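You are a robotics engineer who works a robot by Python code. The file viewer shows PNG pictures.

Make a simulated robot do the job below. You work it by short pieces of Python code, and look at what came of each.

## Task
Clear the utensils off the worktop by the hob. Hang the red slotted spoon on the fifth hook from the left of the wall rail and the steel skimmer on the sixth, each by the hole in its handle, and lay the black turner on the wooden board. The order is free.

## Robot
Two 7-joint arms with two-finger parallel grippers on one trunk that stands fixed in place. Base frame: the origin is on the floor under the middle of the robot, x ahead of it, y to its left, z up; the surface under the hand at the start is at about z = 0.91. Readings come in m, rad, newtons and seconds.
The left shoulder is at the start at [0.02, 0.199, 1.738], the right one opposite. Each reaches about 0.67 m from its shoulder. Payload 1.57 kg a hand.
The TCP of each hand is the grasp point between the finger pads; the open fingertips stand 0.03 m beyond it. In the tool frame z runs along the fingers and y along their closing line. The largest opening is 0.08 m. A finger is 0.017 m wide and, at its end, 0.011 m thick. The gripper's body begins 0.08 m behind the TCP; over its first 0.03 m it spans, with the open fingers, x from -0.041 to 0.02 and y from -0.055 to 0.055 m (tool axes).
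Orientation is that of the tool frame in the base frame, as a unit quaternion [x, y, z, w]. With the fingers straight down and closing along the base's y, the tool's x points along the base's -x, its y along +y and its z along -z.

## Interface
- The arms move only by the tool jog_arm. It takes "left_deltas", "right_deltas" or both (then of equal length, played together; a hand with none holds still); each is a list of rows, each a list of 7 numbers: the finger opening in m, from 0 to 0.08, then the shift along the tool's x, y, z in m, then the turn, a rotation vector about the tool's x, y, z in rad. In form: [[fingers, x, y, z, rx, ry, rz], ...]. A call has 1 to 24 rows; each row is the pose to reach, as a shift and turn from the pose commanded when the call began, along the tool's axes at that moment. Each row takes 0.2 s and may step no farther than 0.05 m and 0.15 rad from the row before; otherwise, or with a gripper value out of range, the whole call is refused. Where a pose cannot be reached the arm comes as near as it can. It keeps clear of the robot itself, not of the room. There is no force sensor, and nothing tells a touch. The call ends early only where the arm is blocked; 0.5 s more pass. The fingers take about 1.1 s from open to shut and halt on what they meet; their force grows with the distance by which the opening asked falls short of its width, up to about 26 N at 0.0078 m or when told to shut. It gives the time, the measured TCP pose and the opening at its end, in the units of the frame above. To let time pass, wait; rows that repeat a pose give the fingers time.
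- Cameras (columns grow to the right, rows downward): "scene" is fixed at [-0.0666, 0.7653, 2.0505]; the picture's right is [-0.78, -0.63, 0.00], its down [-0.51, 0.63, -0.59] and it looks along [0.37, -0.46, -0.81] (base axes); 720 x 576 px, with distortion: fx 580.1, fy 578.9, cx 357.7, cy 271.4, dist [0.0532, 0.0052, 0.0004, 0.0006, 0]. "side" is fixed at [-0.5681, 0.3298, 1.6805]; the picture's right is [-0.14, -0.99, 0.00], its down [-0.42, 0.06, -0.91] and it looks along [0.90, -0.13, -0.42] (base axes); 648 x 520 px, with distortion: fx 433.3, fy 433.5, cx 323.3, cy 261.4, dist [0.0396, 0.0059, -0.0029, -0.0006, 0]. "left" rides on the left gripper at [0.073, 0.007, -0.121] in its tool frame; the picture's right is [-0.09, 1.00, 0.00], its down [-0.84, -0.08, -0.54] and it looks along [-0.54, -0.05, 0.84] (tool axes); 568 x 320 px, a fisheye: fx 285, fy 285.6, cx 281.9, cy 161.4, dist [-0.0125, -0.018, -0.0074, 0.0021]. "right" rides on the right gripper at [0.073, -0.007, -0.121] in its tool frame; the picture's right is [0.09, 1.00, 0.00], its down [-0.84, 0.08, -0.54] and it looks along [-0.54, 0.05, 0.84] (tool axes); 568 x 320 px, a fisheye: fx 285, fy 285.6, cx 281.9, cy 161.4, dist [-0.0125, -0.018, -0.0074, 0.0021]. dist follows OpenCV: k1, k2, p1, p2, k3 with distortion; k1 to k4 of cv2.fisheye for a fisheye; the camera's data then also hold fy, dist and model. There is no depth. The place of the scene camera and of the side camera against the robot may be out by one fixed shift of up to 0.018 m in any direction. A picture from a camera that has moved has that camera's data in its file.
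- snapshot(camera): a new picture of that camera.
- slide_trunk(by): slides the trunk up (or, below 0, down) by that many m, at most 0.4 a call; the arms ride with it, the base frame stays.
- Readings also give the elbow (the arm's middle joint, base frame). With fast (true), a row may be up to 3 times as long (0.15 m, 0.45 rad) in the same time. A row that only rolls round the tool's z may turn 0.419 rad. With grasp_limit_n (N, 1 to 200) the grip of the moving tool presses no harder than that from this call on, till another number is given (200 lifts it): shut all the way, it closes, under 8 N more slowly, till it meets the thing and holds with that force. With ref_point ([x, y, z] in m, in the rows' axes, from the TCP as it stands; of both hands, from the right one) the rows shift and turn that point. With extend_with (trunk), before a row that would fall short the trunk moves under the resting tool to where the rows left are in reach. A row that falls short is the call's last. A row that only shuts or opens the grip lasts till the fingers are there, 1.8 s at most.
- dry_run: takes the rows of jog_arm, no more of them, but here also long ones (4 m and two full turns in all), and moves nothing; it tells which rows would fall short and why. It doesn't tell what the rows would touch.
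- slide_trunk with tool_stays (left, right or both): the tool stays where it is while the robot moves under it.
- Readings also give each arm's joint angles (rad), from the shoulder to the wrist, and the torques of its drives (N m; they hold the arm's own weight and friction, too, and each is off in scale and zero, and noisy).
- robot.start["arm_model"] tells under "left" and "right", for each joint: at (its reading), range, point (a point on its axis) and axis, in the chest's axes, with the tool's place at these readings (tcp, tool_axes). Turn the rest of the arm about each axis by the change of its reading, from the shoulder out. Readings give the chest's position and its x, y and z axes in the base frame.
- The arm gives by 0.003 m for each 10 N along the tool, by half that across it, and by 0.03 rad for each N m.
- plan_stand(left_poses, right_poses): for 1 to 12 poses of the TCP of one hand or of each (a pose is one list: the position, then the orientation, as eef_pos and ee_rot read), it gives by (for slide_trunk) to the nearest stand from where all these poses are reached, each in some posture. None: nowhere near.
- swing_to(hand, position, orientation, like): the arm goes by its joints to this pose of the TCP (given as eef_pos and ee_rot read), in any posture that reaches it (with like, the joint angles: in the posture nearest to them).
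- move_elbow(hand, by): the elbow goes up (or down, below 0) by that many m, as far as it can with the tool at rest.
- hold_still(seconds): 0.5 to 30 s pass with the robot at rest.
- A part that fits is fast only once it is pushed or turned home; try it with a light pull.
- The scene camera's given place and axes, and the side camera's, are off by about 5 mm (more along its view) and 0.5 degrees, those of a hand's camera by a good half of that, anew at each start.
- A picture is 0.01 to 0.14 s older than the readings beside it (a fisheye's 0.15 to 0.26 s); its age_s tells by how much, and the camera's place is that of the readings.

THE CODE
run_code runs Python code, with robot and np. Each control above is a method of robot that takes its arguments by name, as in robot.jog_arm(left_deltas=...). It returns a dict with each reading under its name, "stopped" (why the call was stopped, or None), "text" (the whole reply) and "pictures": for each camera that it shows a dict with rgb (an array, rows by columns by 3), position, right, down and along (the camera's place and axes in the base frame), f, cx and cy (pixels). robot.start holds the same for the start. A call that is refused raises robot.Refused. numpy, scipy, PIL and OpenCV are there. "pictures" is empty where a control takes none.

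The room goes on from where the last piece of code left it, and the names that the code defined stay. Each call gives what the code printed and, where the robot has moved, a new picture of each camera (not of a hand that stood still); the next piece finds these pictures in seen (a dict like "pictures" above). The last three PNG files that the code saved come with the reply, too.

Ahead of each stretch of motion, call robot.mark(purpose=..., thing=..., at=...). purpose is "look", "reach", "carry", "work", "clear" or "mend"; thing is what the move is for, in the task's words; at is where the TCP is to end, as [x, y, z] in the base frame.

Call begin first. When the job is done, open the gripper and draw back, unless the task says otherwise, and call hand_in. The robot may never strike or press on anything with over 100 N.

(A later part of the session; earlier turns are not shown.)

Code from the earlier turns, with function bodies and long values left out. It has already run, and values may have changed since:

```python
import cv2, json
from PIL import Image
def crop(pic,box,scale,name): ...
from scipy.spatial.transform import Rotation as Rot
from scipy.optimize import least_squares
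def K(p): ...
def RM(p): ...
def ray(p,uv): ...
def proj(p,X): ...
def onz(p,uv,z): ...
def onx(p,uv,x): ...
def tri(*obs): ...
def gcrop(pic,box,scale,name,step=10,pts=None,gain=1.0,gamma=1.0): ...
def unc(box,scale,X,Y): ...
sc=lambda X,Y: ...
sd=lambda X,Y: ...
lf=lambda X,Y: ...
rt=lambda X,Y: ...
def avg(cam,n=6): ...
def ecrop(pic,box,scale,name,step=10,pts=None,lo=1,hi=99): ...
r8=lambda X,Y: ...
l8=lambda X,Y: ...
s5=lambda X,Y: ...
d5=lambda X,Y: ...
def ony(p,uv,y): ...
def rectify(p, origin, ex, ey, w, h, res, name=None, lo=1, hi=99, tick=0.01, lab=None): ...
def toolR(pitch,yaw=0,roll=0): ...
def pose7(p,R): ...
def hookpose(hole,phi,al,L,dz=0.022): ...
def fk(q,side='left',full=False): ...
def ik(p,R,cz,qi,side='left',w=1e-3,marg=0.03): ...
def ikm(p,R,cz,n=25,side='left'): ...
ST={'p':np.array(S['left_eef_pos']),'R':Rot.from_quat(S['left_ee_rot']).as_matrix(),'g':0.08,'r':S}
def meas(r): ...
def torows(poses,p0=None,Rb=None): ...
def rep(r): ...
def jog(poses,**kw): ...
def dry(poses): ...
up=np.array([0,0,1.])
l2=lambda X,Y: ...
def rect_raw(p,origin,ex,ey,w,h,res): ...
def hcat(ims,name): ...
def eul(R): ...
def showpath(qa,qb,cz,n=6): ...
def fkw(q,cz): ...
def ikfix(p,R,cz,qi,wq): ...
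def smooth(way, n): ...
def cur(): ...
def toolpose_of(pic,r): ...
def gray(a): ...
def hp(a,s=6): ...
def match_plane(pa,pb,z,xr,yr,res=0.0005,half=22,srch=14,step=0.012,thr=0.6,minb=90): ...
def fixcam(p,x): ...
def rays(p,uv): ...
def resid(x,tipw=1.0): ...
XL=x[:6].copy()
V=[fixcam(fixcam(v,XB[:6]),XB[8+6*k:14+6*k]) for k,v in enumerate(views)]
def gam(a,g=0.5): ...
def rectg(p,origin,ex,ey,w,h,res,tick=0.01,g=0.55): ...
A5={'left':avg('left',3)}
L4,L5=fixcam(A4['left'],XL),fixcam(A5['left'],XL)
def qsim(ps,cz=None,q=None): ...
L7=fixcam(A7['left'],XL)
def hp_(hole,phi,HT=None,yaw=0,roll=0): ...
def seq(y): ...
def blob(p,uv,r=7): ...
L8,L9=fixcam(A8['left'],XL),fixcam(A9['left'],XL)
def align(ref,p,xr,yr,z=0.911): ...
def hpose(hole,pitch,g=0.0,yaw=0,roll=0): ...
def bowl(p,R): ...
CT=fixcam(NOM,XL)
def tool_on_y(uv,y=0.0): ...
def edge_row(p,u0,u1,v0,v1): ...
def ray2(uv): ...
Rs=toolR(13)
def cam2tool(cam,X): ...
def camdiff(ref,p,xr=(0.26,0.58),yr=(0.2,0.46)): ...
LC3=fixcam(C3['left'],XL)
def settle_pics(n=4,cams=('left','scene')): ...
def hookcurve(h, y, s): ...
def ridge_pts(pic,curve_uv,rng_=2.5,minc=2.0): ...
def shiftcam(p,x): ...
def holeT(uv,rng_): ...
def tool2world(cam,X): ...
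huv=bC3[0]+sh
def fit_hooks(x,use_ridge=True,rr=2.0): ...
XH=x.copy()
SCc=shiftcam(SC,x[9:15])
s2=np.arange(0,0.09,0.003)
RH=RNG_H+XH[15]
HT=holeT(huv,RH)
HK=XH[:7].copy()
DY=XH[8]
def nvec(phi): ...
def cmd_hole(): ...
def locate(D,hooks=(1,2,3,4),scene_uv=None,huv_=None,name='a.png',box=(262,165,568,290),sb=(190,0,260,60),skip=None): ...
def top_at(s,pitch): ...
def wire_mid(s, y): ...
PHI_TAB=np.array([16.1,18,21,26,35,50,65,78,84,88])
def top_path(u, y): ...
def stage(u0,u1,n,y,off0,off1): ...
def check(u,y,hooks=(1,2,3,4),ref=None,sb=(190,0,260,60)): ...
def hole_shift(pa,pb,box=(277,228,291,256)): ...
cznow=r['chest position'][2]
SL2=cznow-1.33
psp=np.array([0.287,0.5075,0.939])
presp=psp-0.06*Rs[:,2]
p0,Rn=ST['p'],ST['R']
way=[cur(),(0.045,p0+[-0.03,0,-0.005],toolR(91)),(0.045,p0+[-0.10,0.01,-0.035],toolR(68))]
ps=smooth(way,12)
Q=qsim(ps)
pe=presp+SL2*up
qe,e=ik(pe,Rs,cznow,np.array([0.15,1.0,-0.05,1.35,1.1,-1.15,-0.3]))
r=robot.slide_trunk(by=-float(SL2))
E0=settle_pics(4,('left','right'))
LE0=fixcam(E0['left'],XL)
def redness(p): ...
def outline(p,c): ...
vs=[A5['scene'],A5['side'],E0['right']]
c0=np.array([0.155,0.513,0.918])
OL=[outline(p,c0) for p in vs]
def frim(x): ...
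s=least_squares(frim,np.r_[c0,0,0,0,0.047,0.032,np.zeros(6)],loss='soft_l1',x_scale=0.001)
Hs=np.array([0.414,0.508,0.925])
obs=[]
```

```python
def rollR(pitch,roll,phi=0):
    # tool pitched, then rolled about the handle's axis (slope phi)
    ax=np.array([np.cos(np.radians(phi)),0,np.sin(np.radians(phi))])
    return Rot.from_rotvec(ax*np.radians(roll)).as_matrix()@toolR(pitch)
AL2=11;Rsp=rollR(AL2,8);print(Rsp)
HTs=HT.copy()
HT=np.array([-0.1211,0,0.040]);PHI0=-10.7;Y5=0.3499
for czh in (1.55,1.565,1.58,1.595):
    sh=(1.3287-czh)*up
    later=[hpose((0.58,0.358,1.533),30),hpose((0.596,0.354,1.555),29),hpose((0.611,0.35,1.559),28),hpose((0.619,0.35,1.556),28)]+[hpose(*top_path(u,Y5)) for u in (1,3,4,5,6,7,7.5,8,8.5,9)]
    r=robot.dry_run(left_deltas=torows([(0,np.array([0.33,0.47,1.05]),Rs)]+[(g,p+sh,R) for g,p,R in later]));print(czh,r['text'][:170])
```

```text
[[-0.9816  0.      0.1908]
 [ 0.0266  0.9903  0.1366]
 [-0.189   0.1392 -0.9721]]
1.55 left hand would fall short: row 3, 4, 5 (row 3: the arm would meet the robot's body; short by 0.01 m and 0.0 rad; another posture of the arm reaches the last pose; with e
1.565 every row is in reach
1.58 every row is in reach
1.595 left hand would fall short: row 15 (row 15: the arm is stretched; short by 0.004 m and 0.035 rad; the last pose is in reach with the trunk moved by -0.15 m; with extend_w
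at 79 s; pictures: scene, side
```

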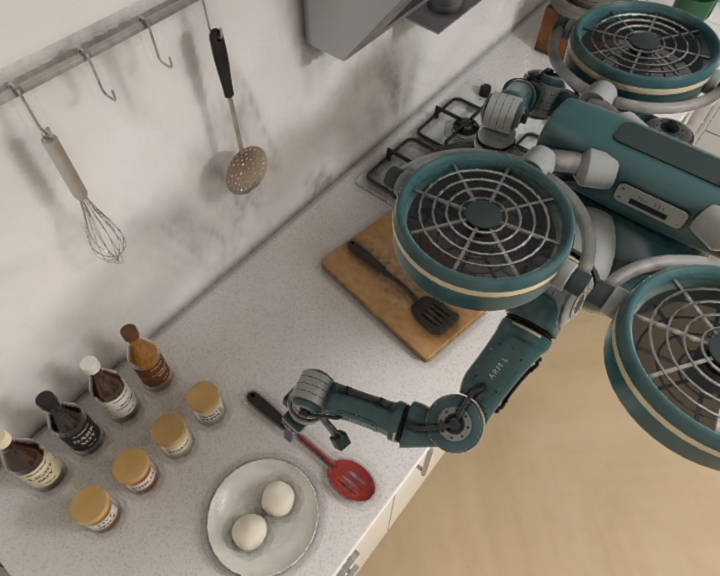

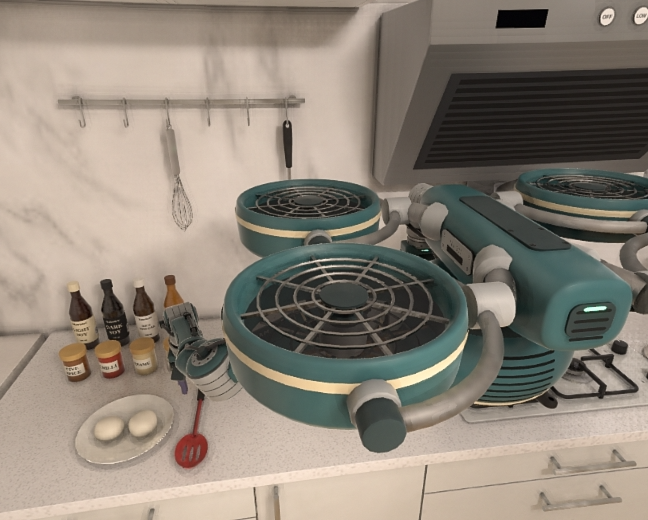

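```python
psp=np.array([0.292,0.5098,0.9205])-0.0225*Rsp[:,2];print(psp)
ST['g']=0.045
ps=smooth([cur(),(0.034,psp-0.022*Rsp[:,2],rollR(11.3,7)),(0.031,psp,Rsp)],10);Q=qsim(ps)
robot.mark(purpose="reach",thing="red slotted spoon",at=[float(v) for v in psp])
r=jog(ps)
E1=settle_pics(4,('left',));rep(E1['r'])
LE1=fixcam(E1['left'],XL);LE1a=camdiff(LE0,LE1,(0.2,0.55),(0.36,0.58))
bE1=blob(E1['left'],proj(LE1a,[0.414,0.5084,0.9254]),6);print(bE1,proj(LE1a,[0.414,0.5084,0.9254]))
print('shoulder',cam2tool(LE1a,[0.3045,0.5098,0.9205]),'hole',cam2tool(LE1a,[0.414,0.5084,0.9254]))
Image.fromarray(gam(E1['left']['rgb'],0.6)).crop((220,80,350,280)).resize((650,1000),Image.BICUBIC).save('a.png')
```

```text
[0.2877 0.5067 0.9424]
max joint speed [0.14 0.09 0.18 0.16 0.18 0.08 0.12] end [ 0.    0.98  0.01  1.25  0.92 -1.18 -0.26] err 0.0
t 81.9 stopped None p [0.2876 0.5065 0.9445] eul(roll,-pitch,yaw) [  7.77 -11.05  -1.68] gap 0.0352 cz 1.3287
   q [-0.007, 0.995, 0.012, 1.257, 0.937, -1.18, -0.267] tau [1.79, 7.45, 2.54, 0.95, 0.02, 0.09, -0.13] elbow [0.0409, 0.4001, 1.1974]
   cmd-meas [ 0.1068  0.2261 -2.1283] mm [0.38 0.14 0.2 ] deg
t 82.4 stopped None p [0.2873 0.5052 0.9438] eul(roll,-pitch,yaw) [  7.88 -10.82  -1.67] gap 0.0318 cz 1.3287
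   q [-0.002, 0.993, 0.005, 1.26, 0.93, -1.189, -0.26] tau [2.72, 7.53, 2.71, 0.87, -0.42, 0.42, -0.11] elbow [0.0464, 0.3981, 1.1957]
   cmd-meas [ 0.4068  1.5261 -1.4283] mm [ 0.26 -0.08  0.17] deg
115 [ 0.74 -0.39  2.43 -1.69 -2.02 -0.45] 4.53
   world shift of tips mm [ 1.6541  0.5403 -1.7917]  tips at [0.285  0.5091 0.9166]
(array([295.7604, 246.6257]), np.float64(8.875), np.float64(4.0)) [295.8738 246.8429]
shoulder [-0.0113  0.0013  0.0261] hole [-0.1197  0.0008  0.0423]
at 82 s; pictures: scene, left, side, a.png
```

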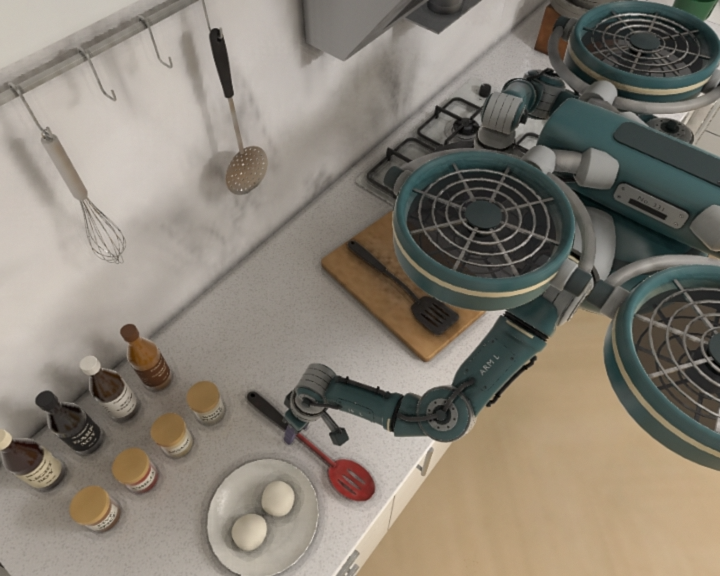

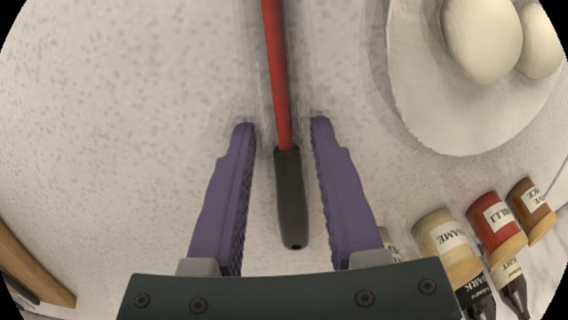

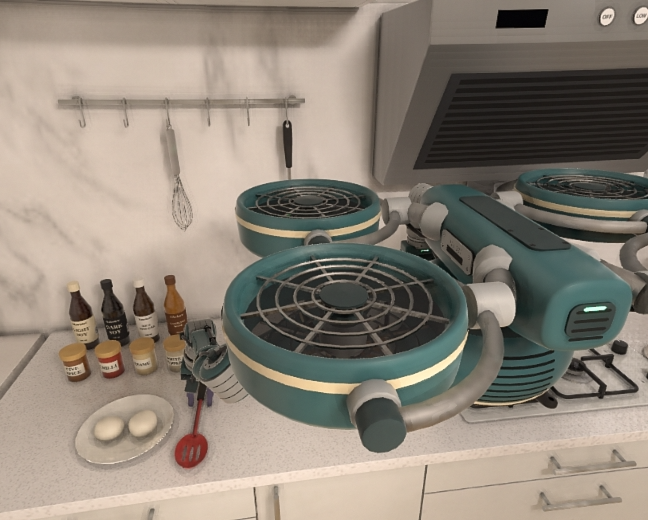

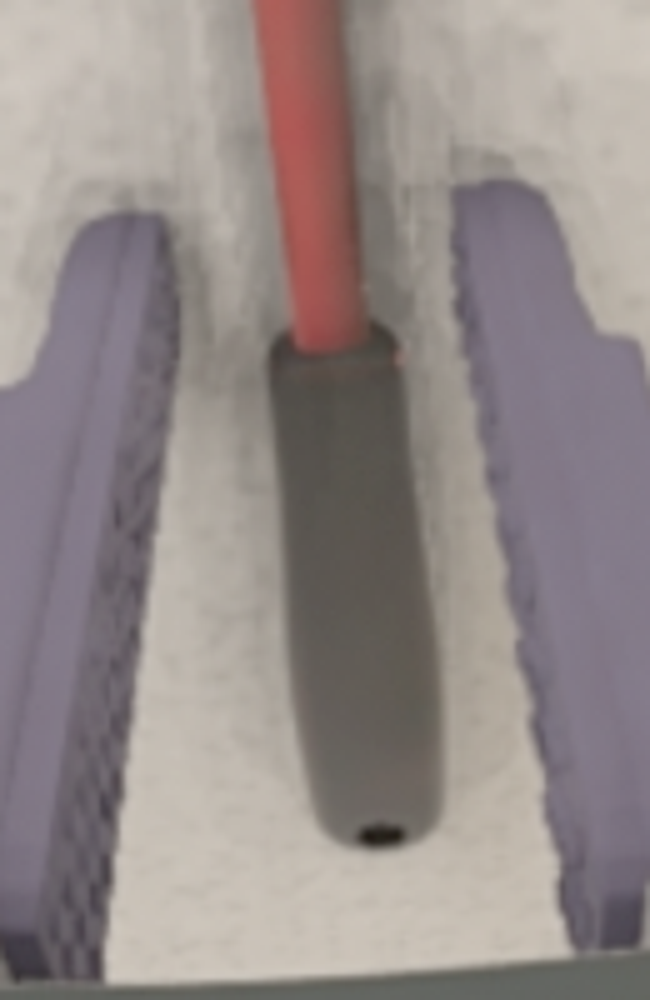

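```python
r=jog([(0.0,psp,Rsp)])
E2={'left':avg('left',4)};LE2=fixcam(E2['left'],XL)
print(hole_shift(E1['left'],E2['left']))
LE2a=camdiff(LE0,LE2,(0.2,0.55),(0.36,0.58));print('hole',cam2tool(LE2a,[0.414,0.5084,0.9254]),proj(LE2a,[0.414,0.5084,0.9254]))
PIT=28.0;cz0=r['chest position'][2];SL3=1.571-cz0
gA,pA,RA=hpose((0.581,0.357,1.533),30)
pA0=pA-SL3*up
way=[cur(),(0,psp+0.035*up,Rsp),(0,psp+[0.03,-0.035,0.11],rollR(15,5)),(0,pA0,RA)]
ps=smooth(way,24);Q=qsim(ps)
print('bowl',np.array([(p+R@np.array([0.19,0,-0.01]))[1:] for g,p,R in ps[:10]]).round(3).T)
gap=r['left_finger_gap']
r=dry(ps)
if 'every row' in r['text'] and 0.006<gap<0.010:
    robot.mark(purpose="carry",thing="red slotted spoon",at=[float(v) for v in pA])
    r=jog(ps)
    F0={'left':avg('left',3)};print(hole_shift(E2['left'],F0['left']))
    hcat([Image.fromarray(gam(a['left']['rgb'],0.6)).crop((230,80,340,280)).resize((550,1000),Image.BICUBIC) for a in (E2,F0)],'a.png')
```

```text
t 83.3 stopped None p [0.2887 0.5072 0.9437] eul(roll,-pitch,yaw) [  7.88 -10.82  -1.67] gap 0.008 cz 1.3287
   q [0.01, 0.99, 0.0, 1.243, 0.93, -1.185, -0.272] tau [2.71, 8.03, 3.06, 1.38, -0.13, 0.24, 0.01] elbow [0.0482, 0.399, 1.1972]
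   cmd-meas [-0.9932 -0.4739 -1.3283] mm [ 0.26 -0.08  0.17] deg
[-1.5584  1.9933]
102 [ 0.52  0.33  0.67  0.1  -2.05 -0.68] 4.69
   world shift of tips mm [ 0.7023  0.1454 -0.2429]  tips at [0.2854 0.5106 0.9153]
hole [-0.1197 -0.0005  0.0404] [294.4704 248.505 ]
max joint speed [0.56 0.19 0.25 0.24 0.12 0.24 0.17] end [ 1.22  0.81 -0.37  1.4   0.9  -1.89  0.13] err 0.0
bowl [[0.51  0.51  0.51  0.509 0.504 0.495 0.486 0.476 0.468 0.46 ]
 [0.926 0.938 0.951 0.964 0.976 0.988 0.999 1.011 1.024 1.037]]
every row is in reach
t 88.5 stopped None p [0.4555 0.3555 1.2653] eul(roll,-pitch,yaw) [ -0.07 -30.02   0.26] gap 0.008 cz 1.3267
   q [1.276, 0.871, -0.496, 1.407, 1.005, -1.829, 0.188] tau [8.11, 2.09, 3.39, 1.4, -0.1, 0.54, -0.08] elbow [0.1815, 0.3728, 1.2989]
   cmd-meas [ 0.6243  1.5    -0.509 ] mm [ 0.06  0.02 -0.22] deg
[0.3601 0.2058]
at 89 s; pictures: scene, left, side, a.png
```

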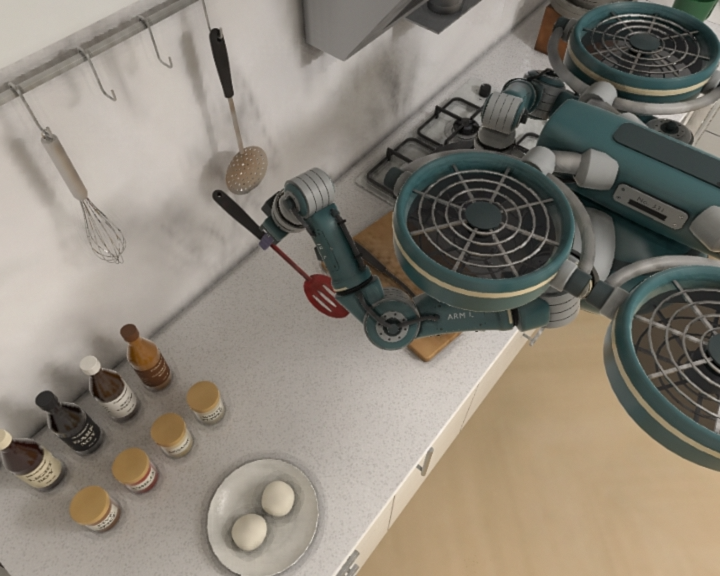

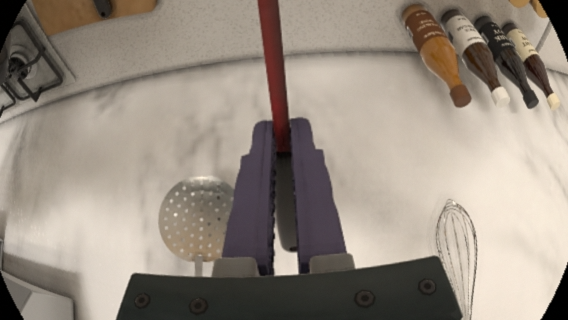

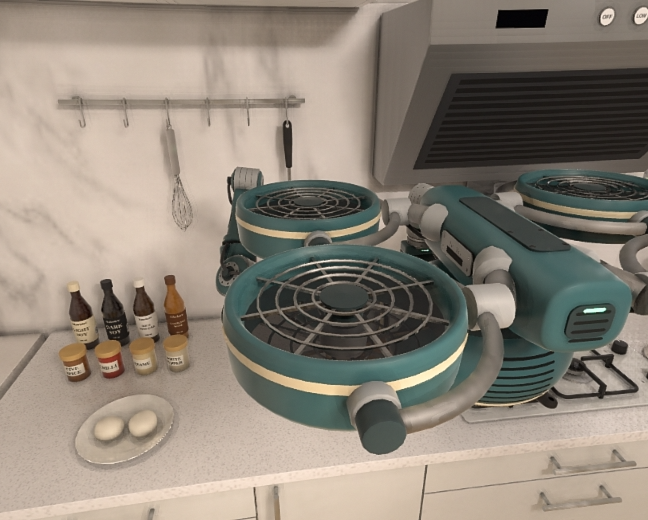

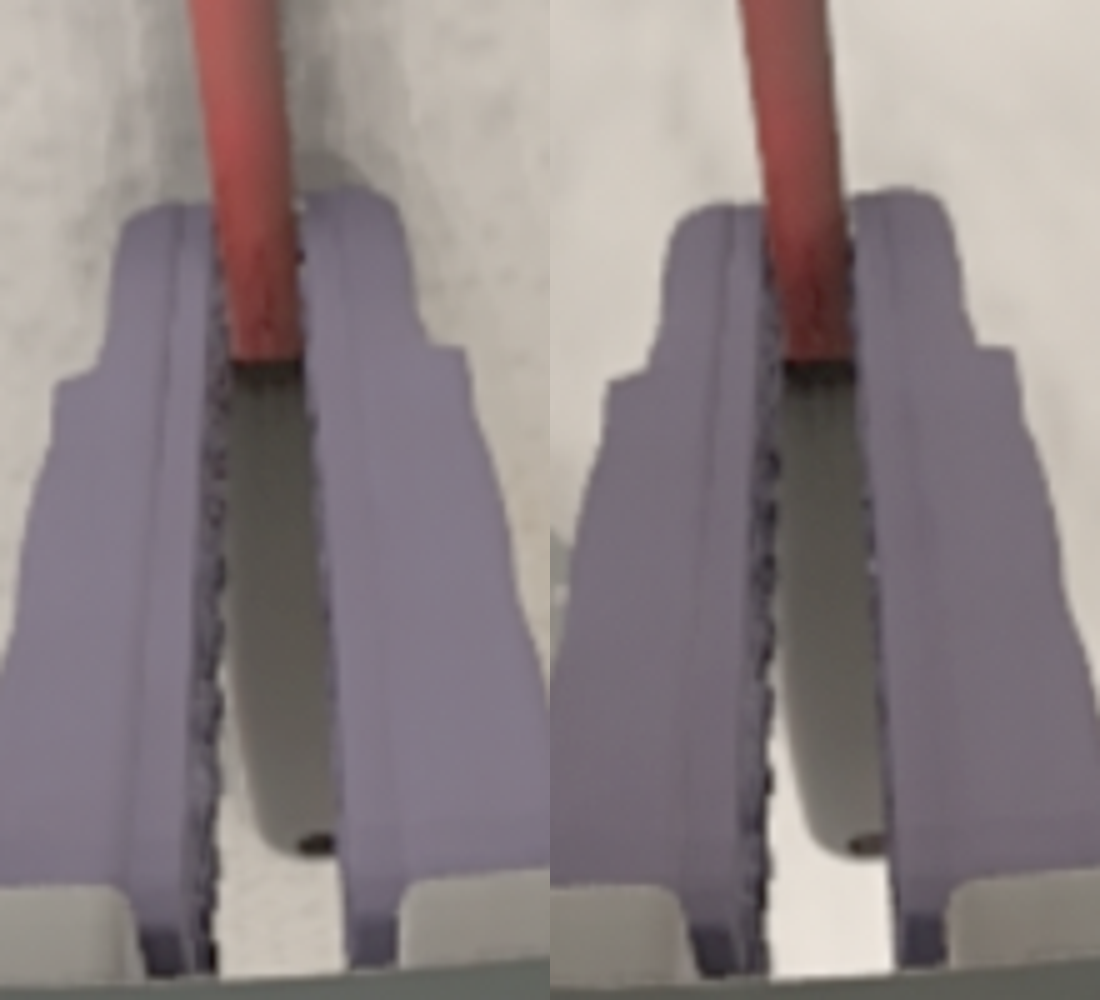

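```python
r=robot.slide_trunk(by=float(SL3));ST['r']=r;ST['p']=ST['p']+SL3*up;rep(r)
F1=settle_pics(5);rep(F1['r'])
sh=hole_shift(E1['left'],F1['left']);print(sh,hole_shift(E2['left'],F1['left']))
huv_sk,RH_sk=huv.copy(),RH
huv=bE1[0]+hole_shift(E1['left'],E2['left'])+np.array([0.1,0.0])
RH=np.linalg.norm(np.array([-0.1197,-0.0005,0.0404])-CT['position'])+0.0010;HT=holeT(huv,RH);print(huv,RH,HT)
LF1=fixcam(F1['left'],XL);pr=proj(SCc,tool2world(LF1,HT));hsF=blob(F1['scene'],pr,6);print(pr,hsF)
hF1,cF1=locate(F1,(2,3,4,5),scene_uv=hsF[0],box=(262,165,568,300))
gcrop(F1['scene'],(140,30,220,100),12,'b.png',gamma=0.6,step=5,pts=np.vstack([proj(SCc,hookcurve(HK,XH[7]+DY,s2))]))
ecrop(F1['left'],(262,225,312,285),16,'c.png',step=5,pts=proj(cF1,hookcurve(HK,Y5,np.arange(0,0.09,0.003))))
```

```text
t 91.9 stopped None p [0.4552 0.3567 1.5054] eul(roll,-pitch,yaw) [ -0.07 -30.02   0.26] gap 0.008 cz 1.5685
   q [1.278, 0.878, -0.506, 1.407, 1.012, -1.82, 0.19] tau [8.16, 2.43, 2.91, 1.31, 0.02, 0.62, -0.04] elbow [0.1807, 0.3742, 1.5448]
   cmd-meas [0.9243 0.3    1.691 ] mm [ 0.06  0.02 -0.22] deg
t 92.4 stopped None p [0.4552 0.3566 1.5056] eul(roll,-pitch,yaw) [ -0.2  -30.02   0.29] gap 0.008 cz 1.5675
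   q [1.283, 0.876, -0.506, 1.403, 1.012, -1.824, 0.188] tau [8.66, 1.73, 3.32, 1.26, -0.08, 0.55, -0.07] elbow [0.1818, 0.3769, 1.5452]
   cmd-meas [0.9243 0.4    1.491 ] mm [ 0.17  0.02 -0.19] deg
[-1.3757  2.1835] [0.6215 0.3327]
[294.3019 248.619 ] 0.25234512216455834 [-0.1205 -0.0006  0.041 ]
[187.4129  78.0895] (array([186.1964,  77.8352]), np.float64(4.375), np.float64(4.75))
hand  hole [0.5791 0.3563 1.5316] corr [-0.29 -0.31  1.17  0.14 -1.38 -1.58] sd [0.97 0.31 0.58] n [24, 56, 56, 56] scene px [187.52  77.36]
scene hole [0.5807 0.3569 1.531 ] corr [ 1.31  0.28  0.58  1.41 -2.45  0.81] sd [0.74 0.27 0.54] n [22, 56, 56, 56] scene px [186.55  77.47]
at 92 s; pictures: scene, right, left, side, a.png, b.png, c.png
```

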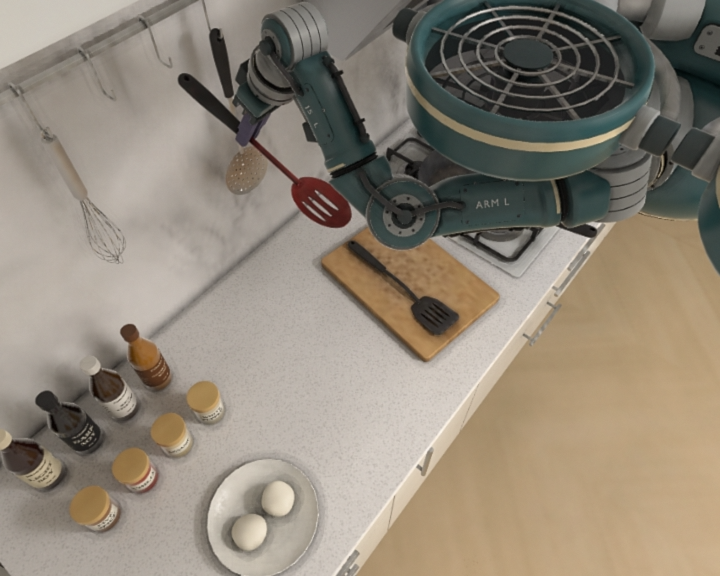

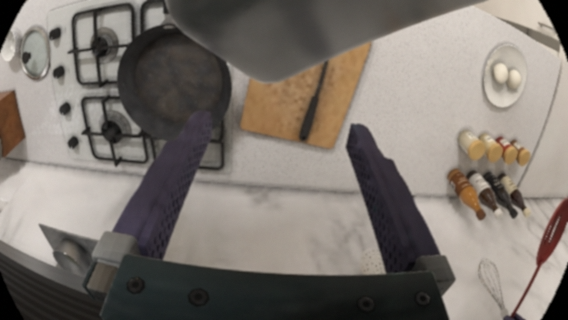

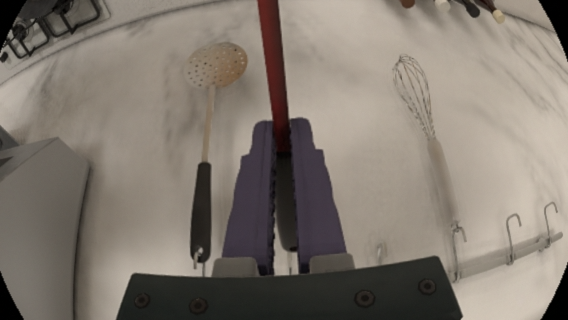

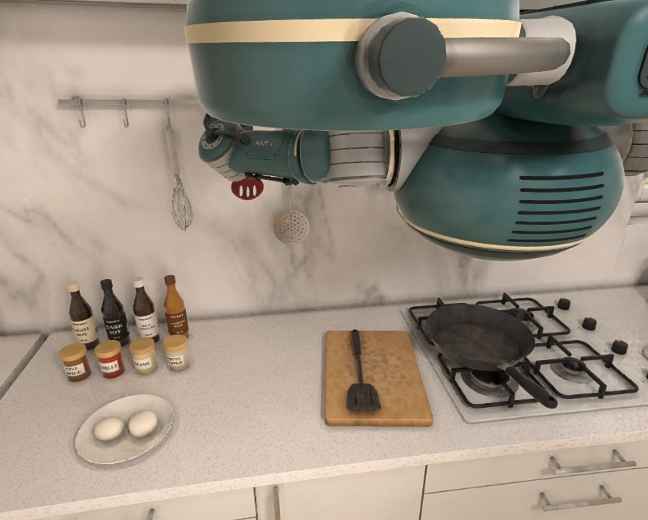

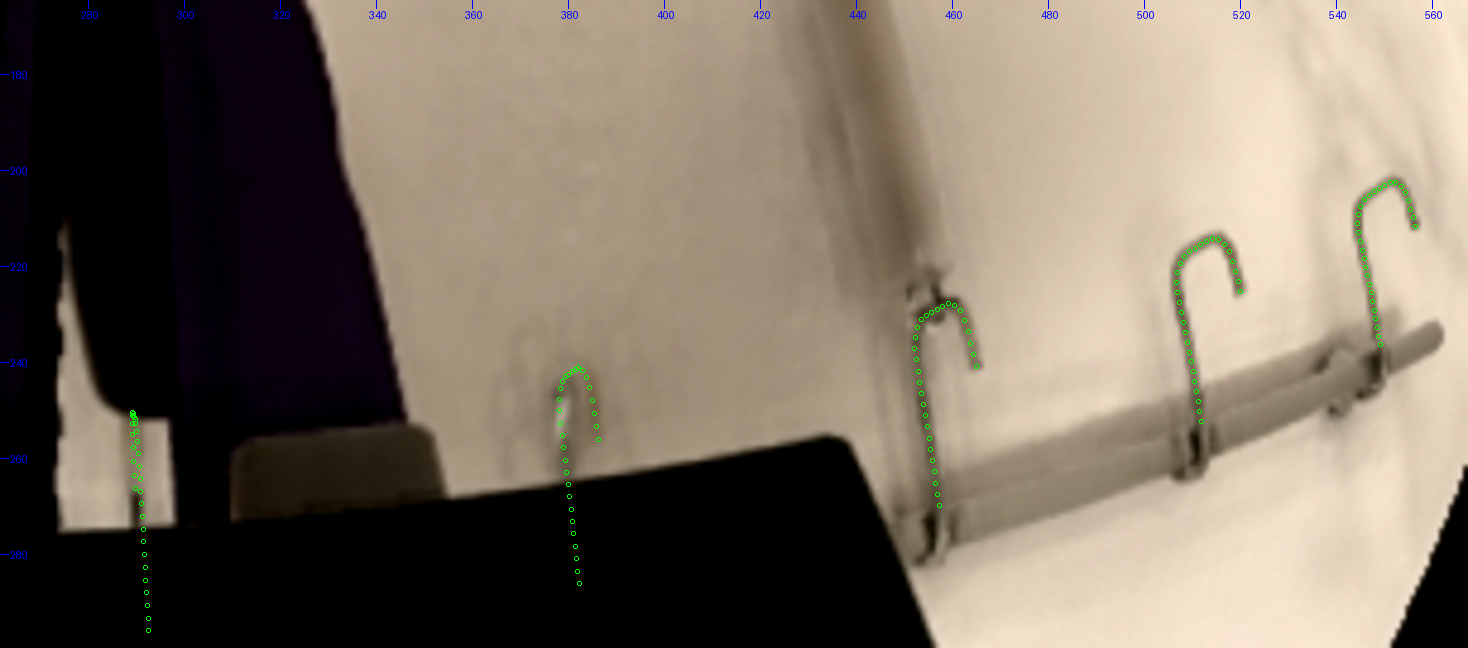

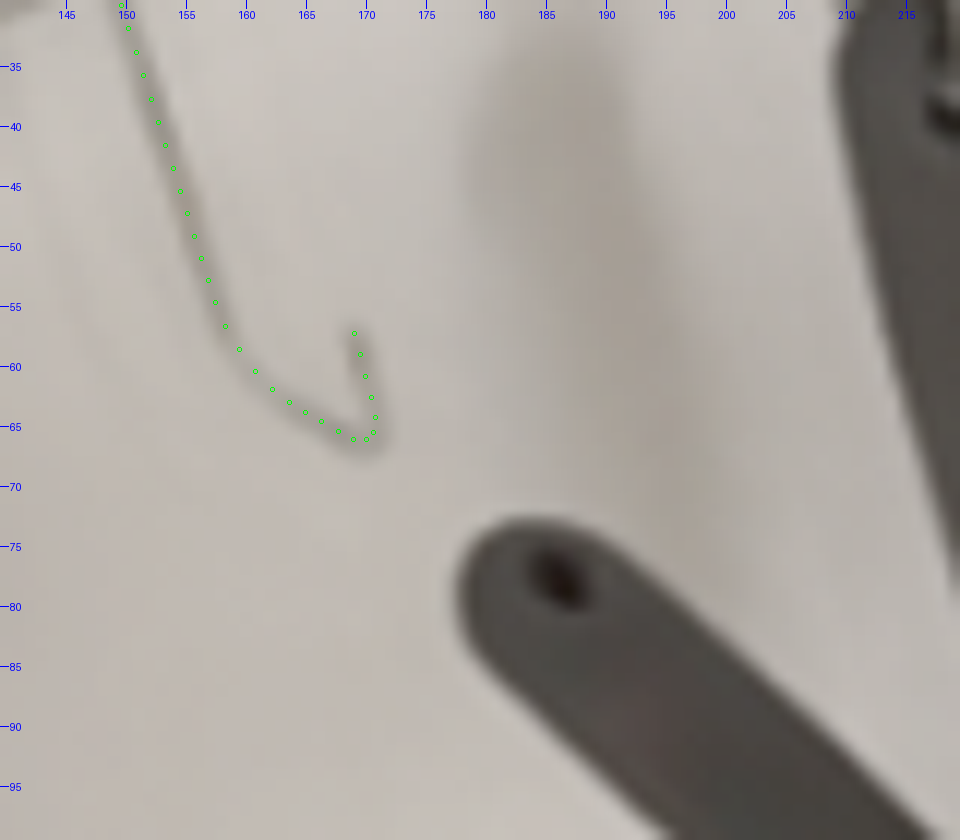

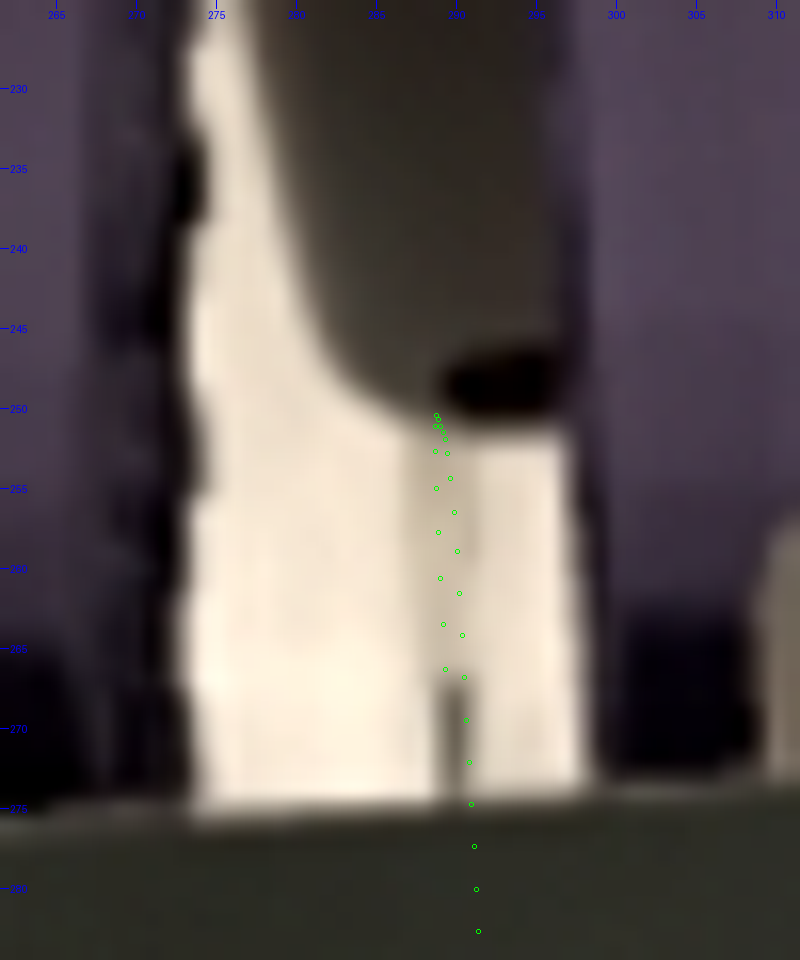

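```python
huv=np.array([294.15,248.7]);RH+=0.0005;HT=holeT(huv,RH)
Y5=0.3498;PHI0=-10.7;PIT=28.0
tip=hookcurve(HK,Y5,0.0)[0]+[0,0,0.0004]
OFF=cmd_hole()-np.array([0.5807,0.3567,1.531]);print(OFF)
tgt=top_at(0.0095,PIT);print(tgt)
PHI_TAB[0]=PIT+PHI0;PHI_TAB[1]=18.8
way=[cur(),hpose(np.array([0.596,0.3535,1.5545])+OFF,29),hpose(tgt+OFF+[-0.008,0,0.002],PIT),hpose(tgt+OFF+[-0.0005,0,0.0005],PIT)]
ps=smooth(way,10);qsim(ps)
print(np.array([p+R@HT-OFF for g,p,R in ps]));print('wrist',ps[-1][1]-0.21*ps[-1][2][:,2])
r=dry(ps+[hpose(top_path(u,Y5)[0]+OFF,top_path(u,Y5)[1]) for u in (1,3,4,5,6,7,7.5,8,8.5)])
if 'every row' in r['text']:
    robot.mark(purpose="carry",thing="red slotted spoon",at=[float(v) for v in ps[-1][1]])
    r=jog(ps)
    F2=settle_pics(5);rep(F2['r'])
    print('shift in grip',hole_shift(F1['left'],F2['left']))
    hs2=blob(F2['scene'],proj(SCc,tgt),6);print(hs2,proj(SCc,tgt))
    hF2,cF2=locate(F2,(2,3,4,5),scene_uv=hs2[0]);print('error mm',(hF2-tgt)*1000)
    gcrop(F2['scene'],(140,25,210,85),14,'b.png',gamma=0.6,step=5,pts=np.vstack([proj(SCc,hookcurve(HK,XH[7]+DY,s2)),proj(SCc,tgt)]))
    ecrop(F2['left'],(262,225,312,285),16,'c.png',step=5,pts=proj(cF2,hookcurve(HK,Y5,np.arange(0,0.11,0.003))))
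```

```text
[ 0.0008 -0.0005  0.0008]
[0.6193 0.3498 1.5563]
max joint speed [0.19 0.16 0.1  0.34 0.09 0.09 0.11] end [ 1.57  0.67 -0.63  0.95  0.89 -1.8   0.02] err 0.0
[[0.5818 0.3565 1.5349]
 [0.5836 0.3562 1.5397]
 [0.5864 0.3556 1.5449]
 [0.59   0.3548 1.5496]
 [0.5943 0.3539 1.5534]
 [0.5991 0.3526 1.556 ]
 [0.605  0.3508 1.5577]
 [0.6106 0.3498 1.5583]
 [0.6152 0.3498 1.5579]
 [0.6188 0.3498 1.5568]]
wrist [0.3948 0.3501 1.7227]
every row is in reach
t 95.1 stopped None p [0.4924 0.3476 1.5358] eul(roll,-pitch,yaw) [  0.13 -28.13  -0.03] gap 0.008 cz 1.5694
   q [1.499, 0.607, -0.438, 0.99, 0.724, -1.868, -0.023] tau [9.44, 0.84, 1.91, 2.51, 0.02, 0.54, -0.04] elbow [0.223, 0.3235, 1.5799]
   cmd-meas [1.0095 2.5    1.5234] mm [-0.11  0.13 -0.03] deg
t 95.6 stopped None p [0.4923 0.3475 1.5359] eul(roll,-pitch,yaw) [  0.16 -28.24  -0.16] gap 0.008 cz 1.5694
   q [1.499, 0.607, -0.44, 0.991, 0.726, -1.868, -0.023] tau [9.58, 1.21, 1.99, 2.07, 0.06, 0.51, -0.08] elbow [0.223, 0.3235, 1.5799]
   cmd-meas [1.1095 2.6    1.4234] mm [-0.14  0.24  0.08] deg
shift in grip [-0.0547 -0.0395]
(array([168.6055,  48.064 ]), np.float64(4.875), np.float64(4.5)) [167.7297  48.8767]
hand  hole [0.6171 0.3476 1.5584] corr [-0.43  1.01 -0.16  0.05 -0.31 -1.97] sd [0.93 0.35 0.51] n [28, 55, 56, 44] scene px [169.58  47.46]
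scene hole [0.6184 0.3482 1.5576] corr [ 0.88  1.56 -1.    1.96 -0.63  0.18] sd [0.54 0.23 0.42] n [29, 56, 56, 44] scene px [168.82  47.82]
error mm [-0.8912 -1.6477  1.2203]
at 96 s; pictures: scene, left, side, a.png, b.png, c.png
```

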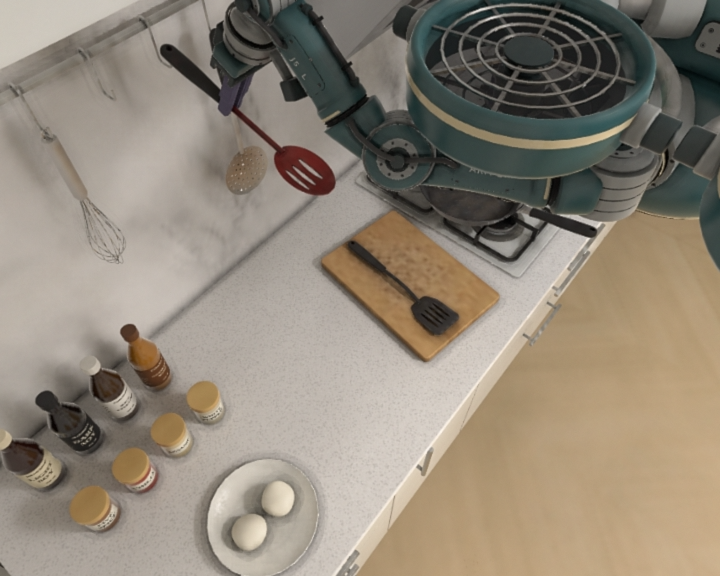

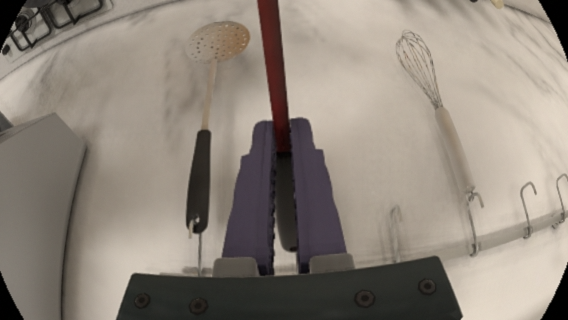

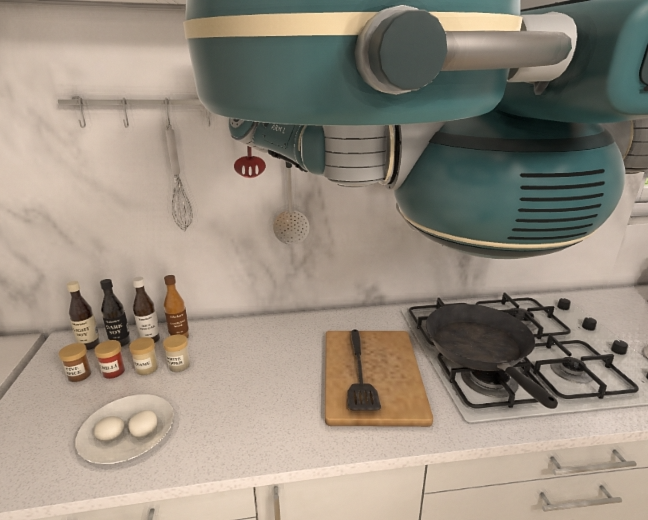

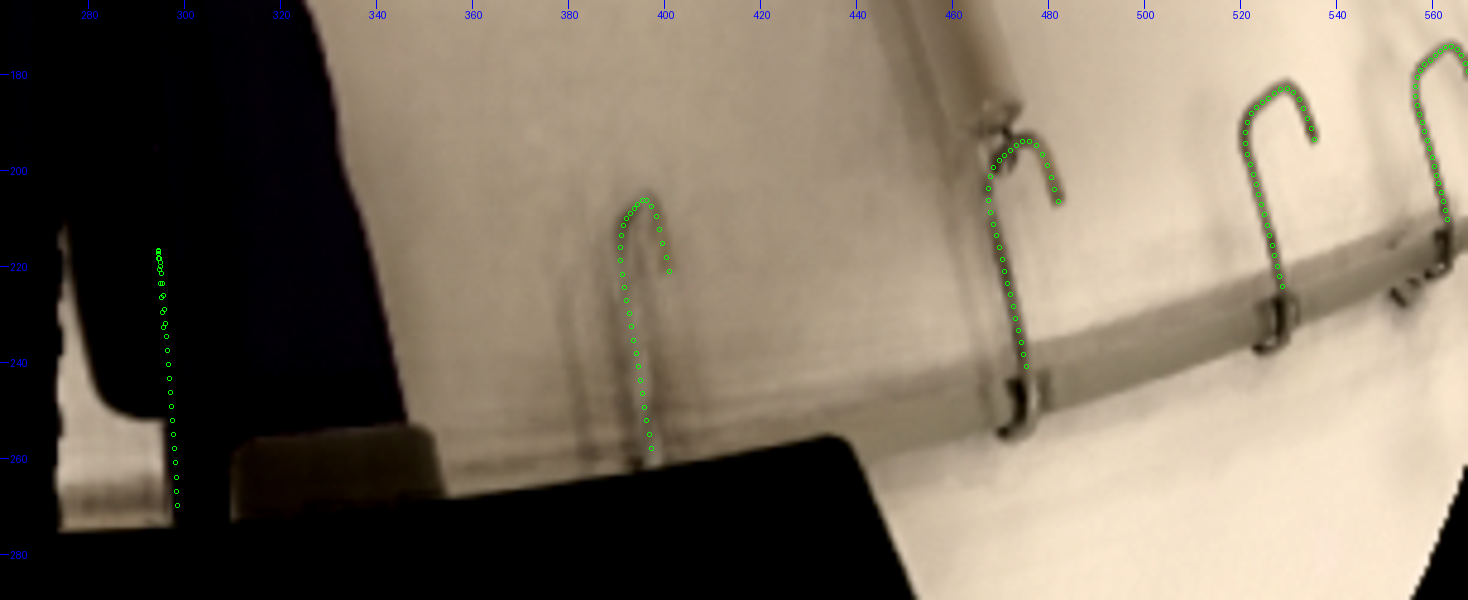

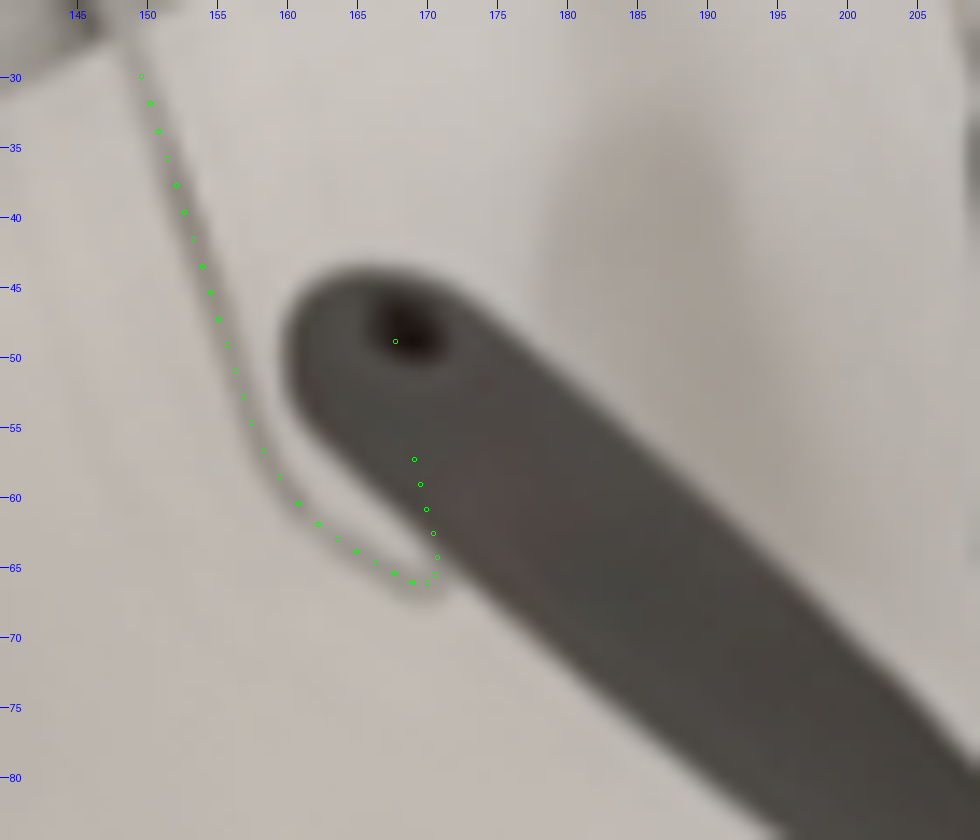

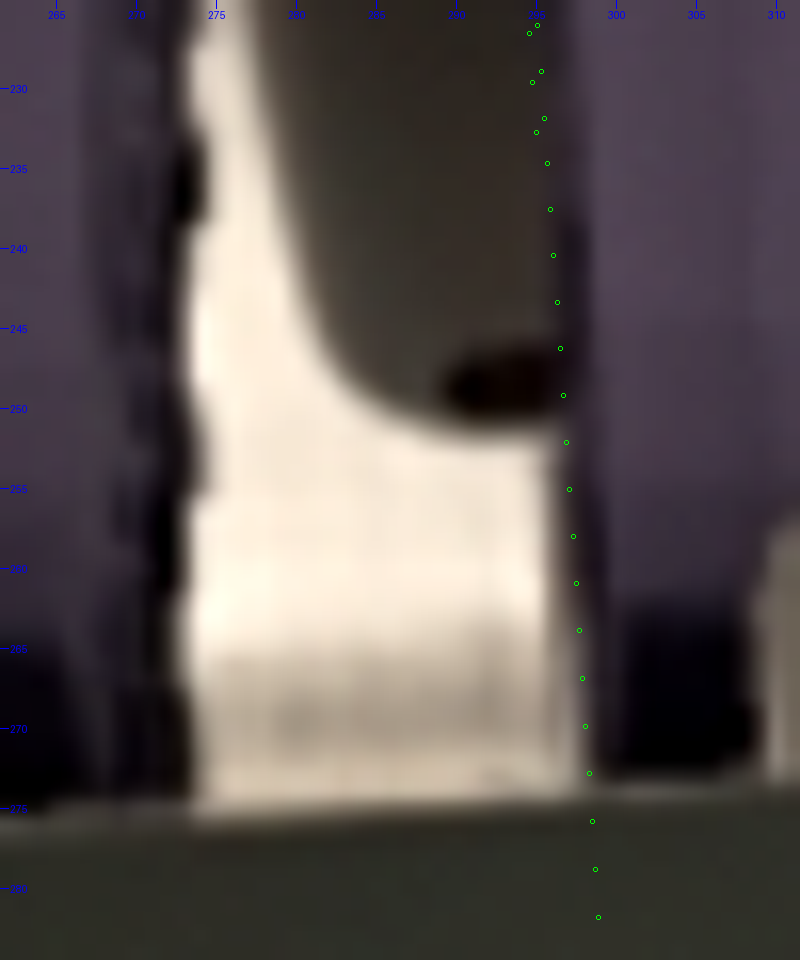

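```python
OFF=cmd_hole()-hF2;print(OFF)
off0=cmd_hole()-top_at(0.0105,PIT);OFF=OFF+np.array([-0.0002,-0.0005,0])
robot.mark(purpose="work",thing="red slotted spoon",at=[float(v) for v in hpose(top_at(0.0,PIT)+OFF,PIT)[1]])
ps=[hpose(top_at(s,PIT)+off0+(OFF-off0)*w,PIT) for s,w in ((0.0095,0.4),(0.0083,0.8),(0.0071,1),(0.0060,1))]
r=jog(ps)
def look5(s,ref):
    D=settle_pics(4);t=top_at(s,PIT)
    print('shift in grip',hole_shift(ref['left'],D['left']))
    hs=blob(D['scene'],proj(SCc,t),6);print(hs,proj(SCc,t))
    h,c=locate(D,(2,3,4,5),scene_uv=hs[0]);print('error mm',(h-t)*1000)
    gcrop(D['scene'],(140,25,210,85),14,'b.png',gamma=0.6,step=5,pts=[proj(SCc,t),proj(SCc,tip)])
    ecrop(D['left'],(262,225,312,285),16,'c.png',step=5,pts=proj(c,hookcurve(HK,Y5,np.arange(0,0.11,0.003))))
    return D,h
F3,hF3=look5(0.006,F1)
```

```text
[0.0012 0.0012 0.0001]
t 96.7 stopped None p [0.4938 0.3506 1.5322] eul(roll,-pitch,yaw) [  0.16 -28.24  -0.16] gap 0.008 cz 1.5694
   q [1.489, 0.613, -0.436, 0.99, 0.726, -1.857, -0.028] tau [9.18, 0.77, 2.18, 2.0, 0.03, 0.6, -0.11] elbow [0.2238, 0.3313, 1.5801]
   cmd-meas [0.6665 0.6477 0.4223] mm [-0.14  0.24  0.08] deg
shift in grip [-0.0646 -0.1497]
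(array([167.618 ,  51.0248]), np.float64(5.375), np.float64(4.5)) [168.2214  50.9929]
hand  hole [0.6184 0.3501 1.5542] corr [ 0.23  0.59 -0.    0.79 -0.19 -0.9 ] sd [0.86 0.33 0.51] n [30, 55, 56, 42] scene px [168.4   50.59]
scene hole [0.6195 0.3505 1.5535] corr [ 1.3   1.04 -0.69  2.42 -0.37  0.88] sd [0.51 0.21 0.39] n [31, 55, 56, 42] scene px [167.79  50.88]
error mm [-0.1674  0.722   0.61  ]
at 97 s; pictures: scene, left, side, a.png, b.png, c.png
```

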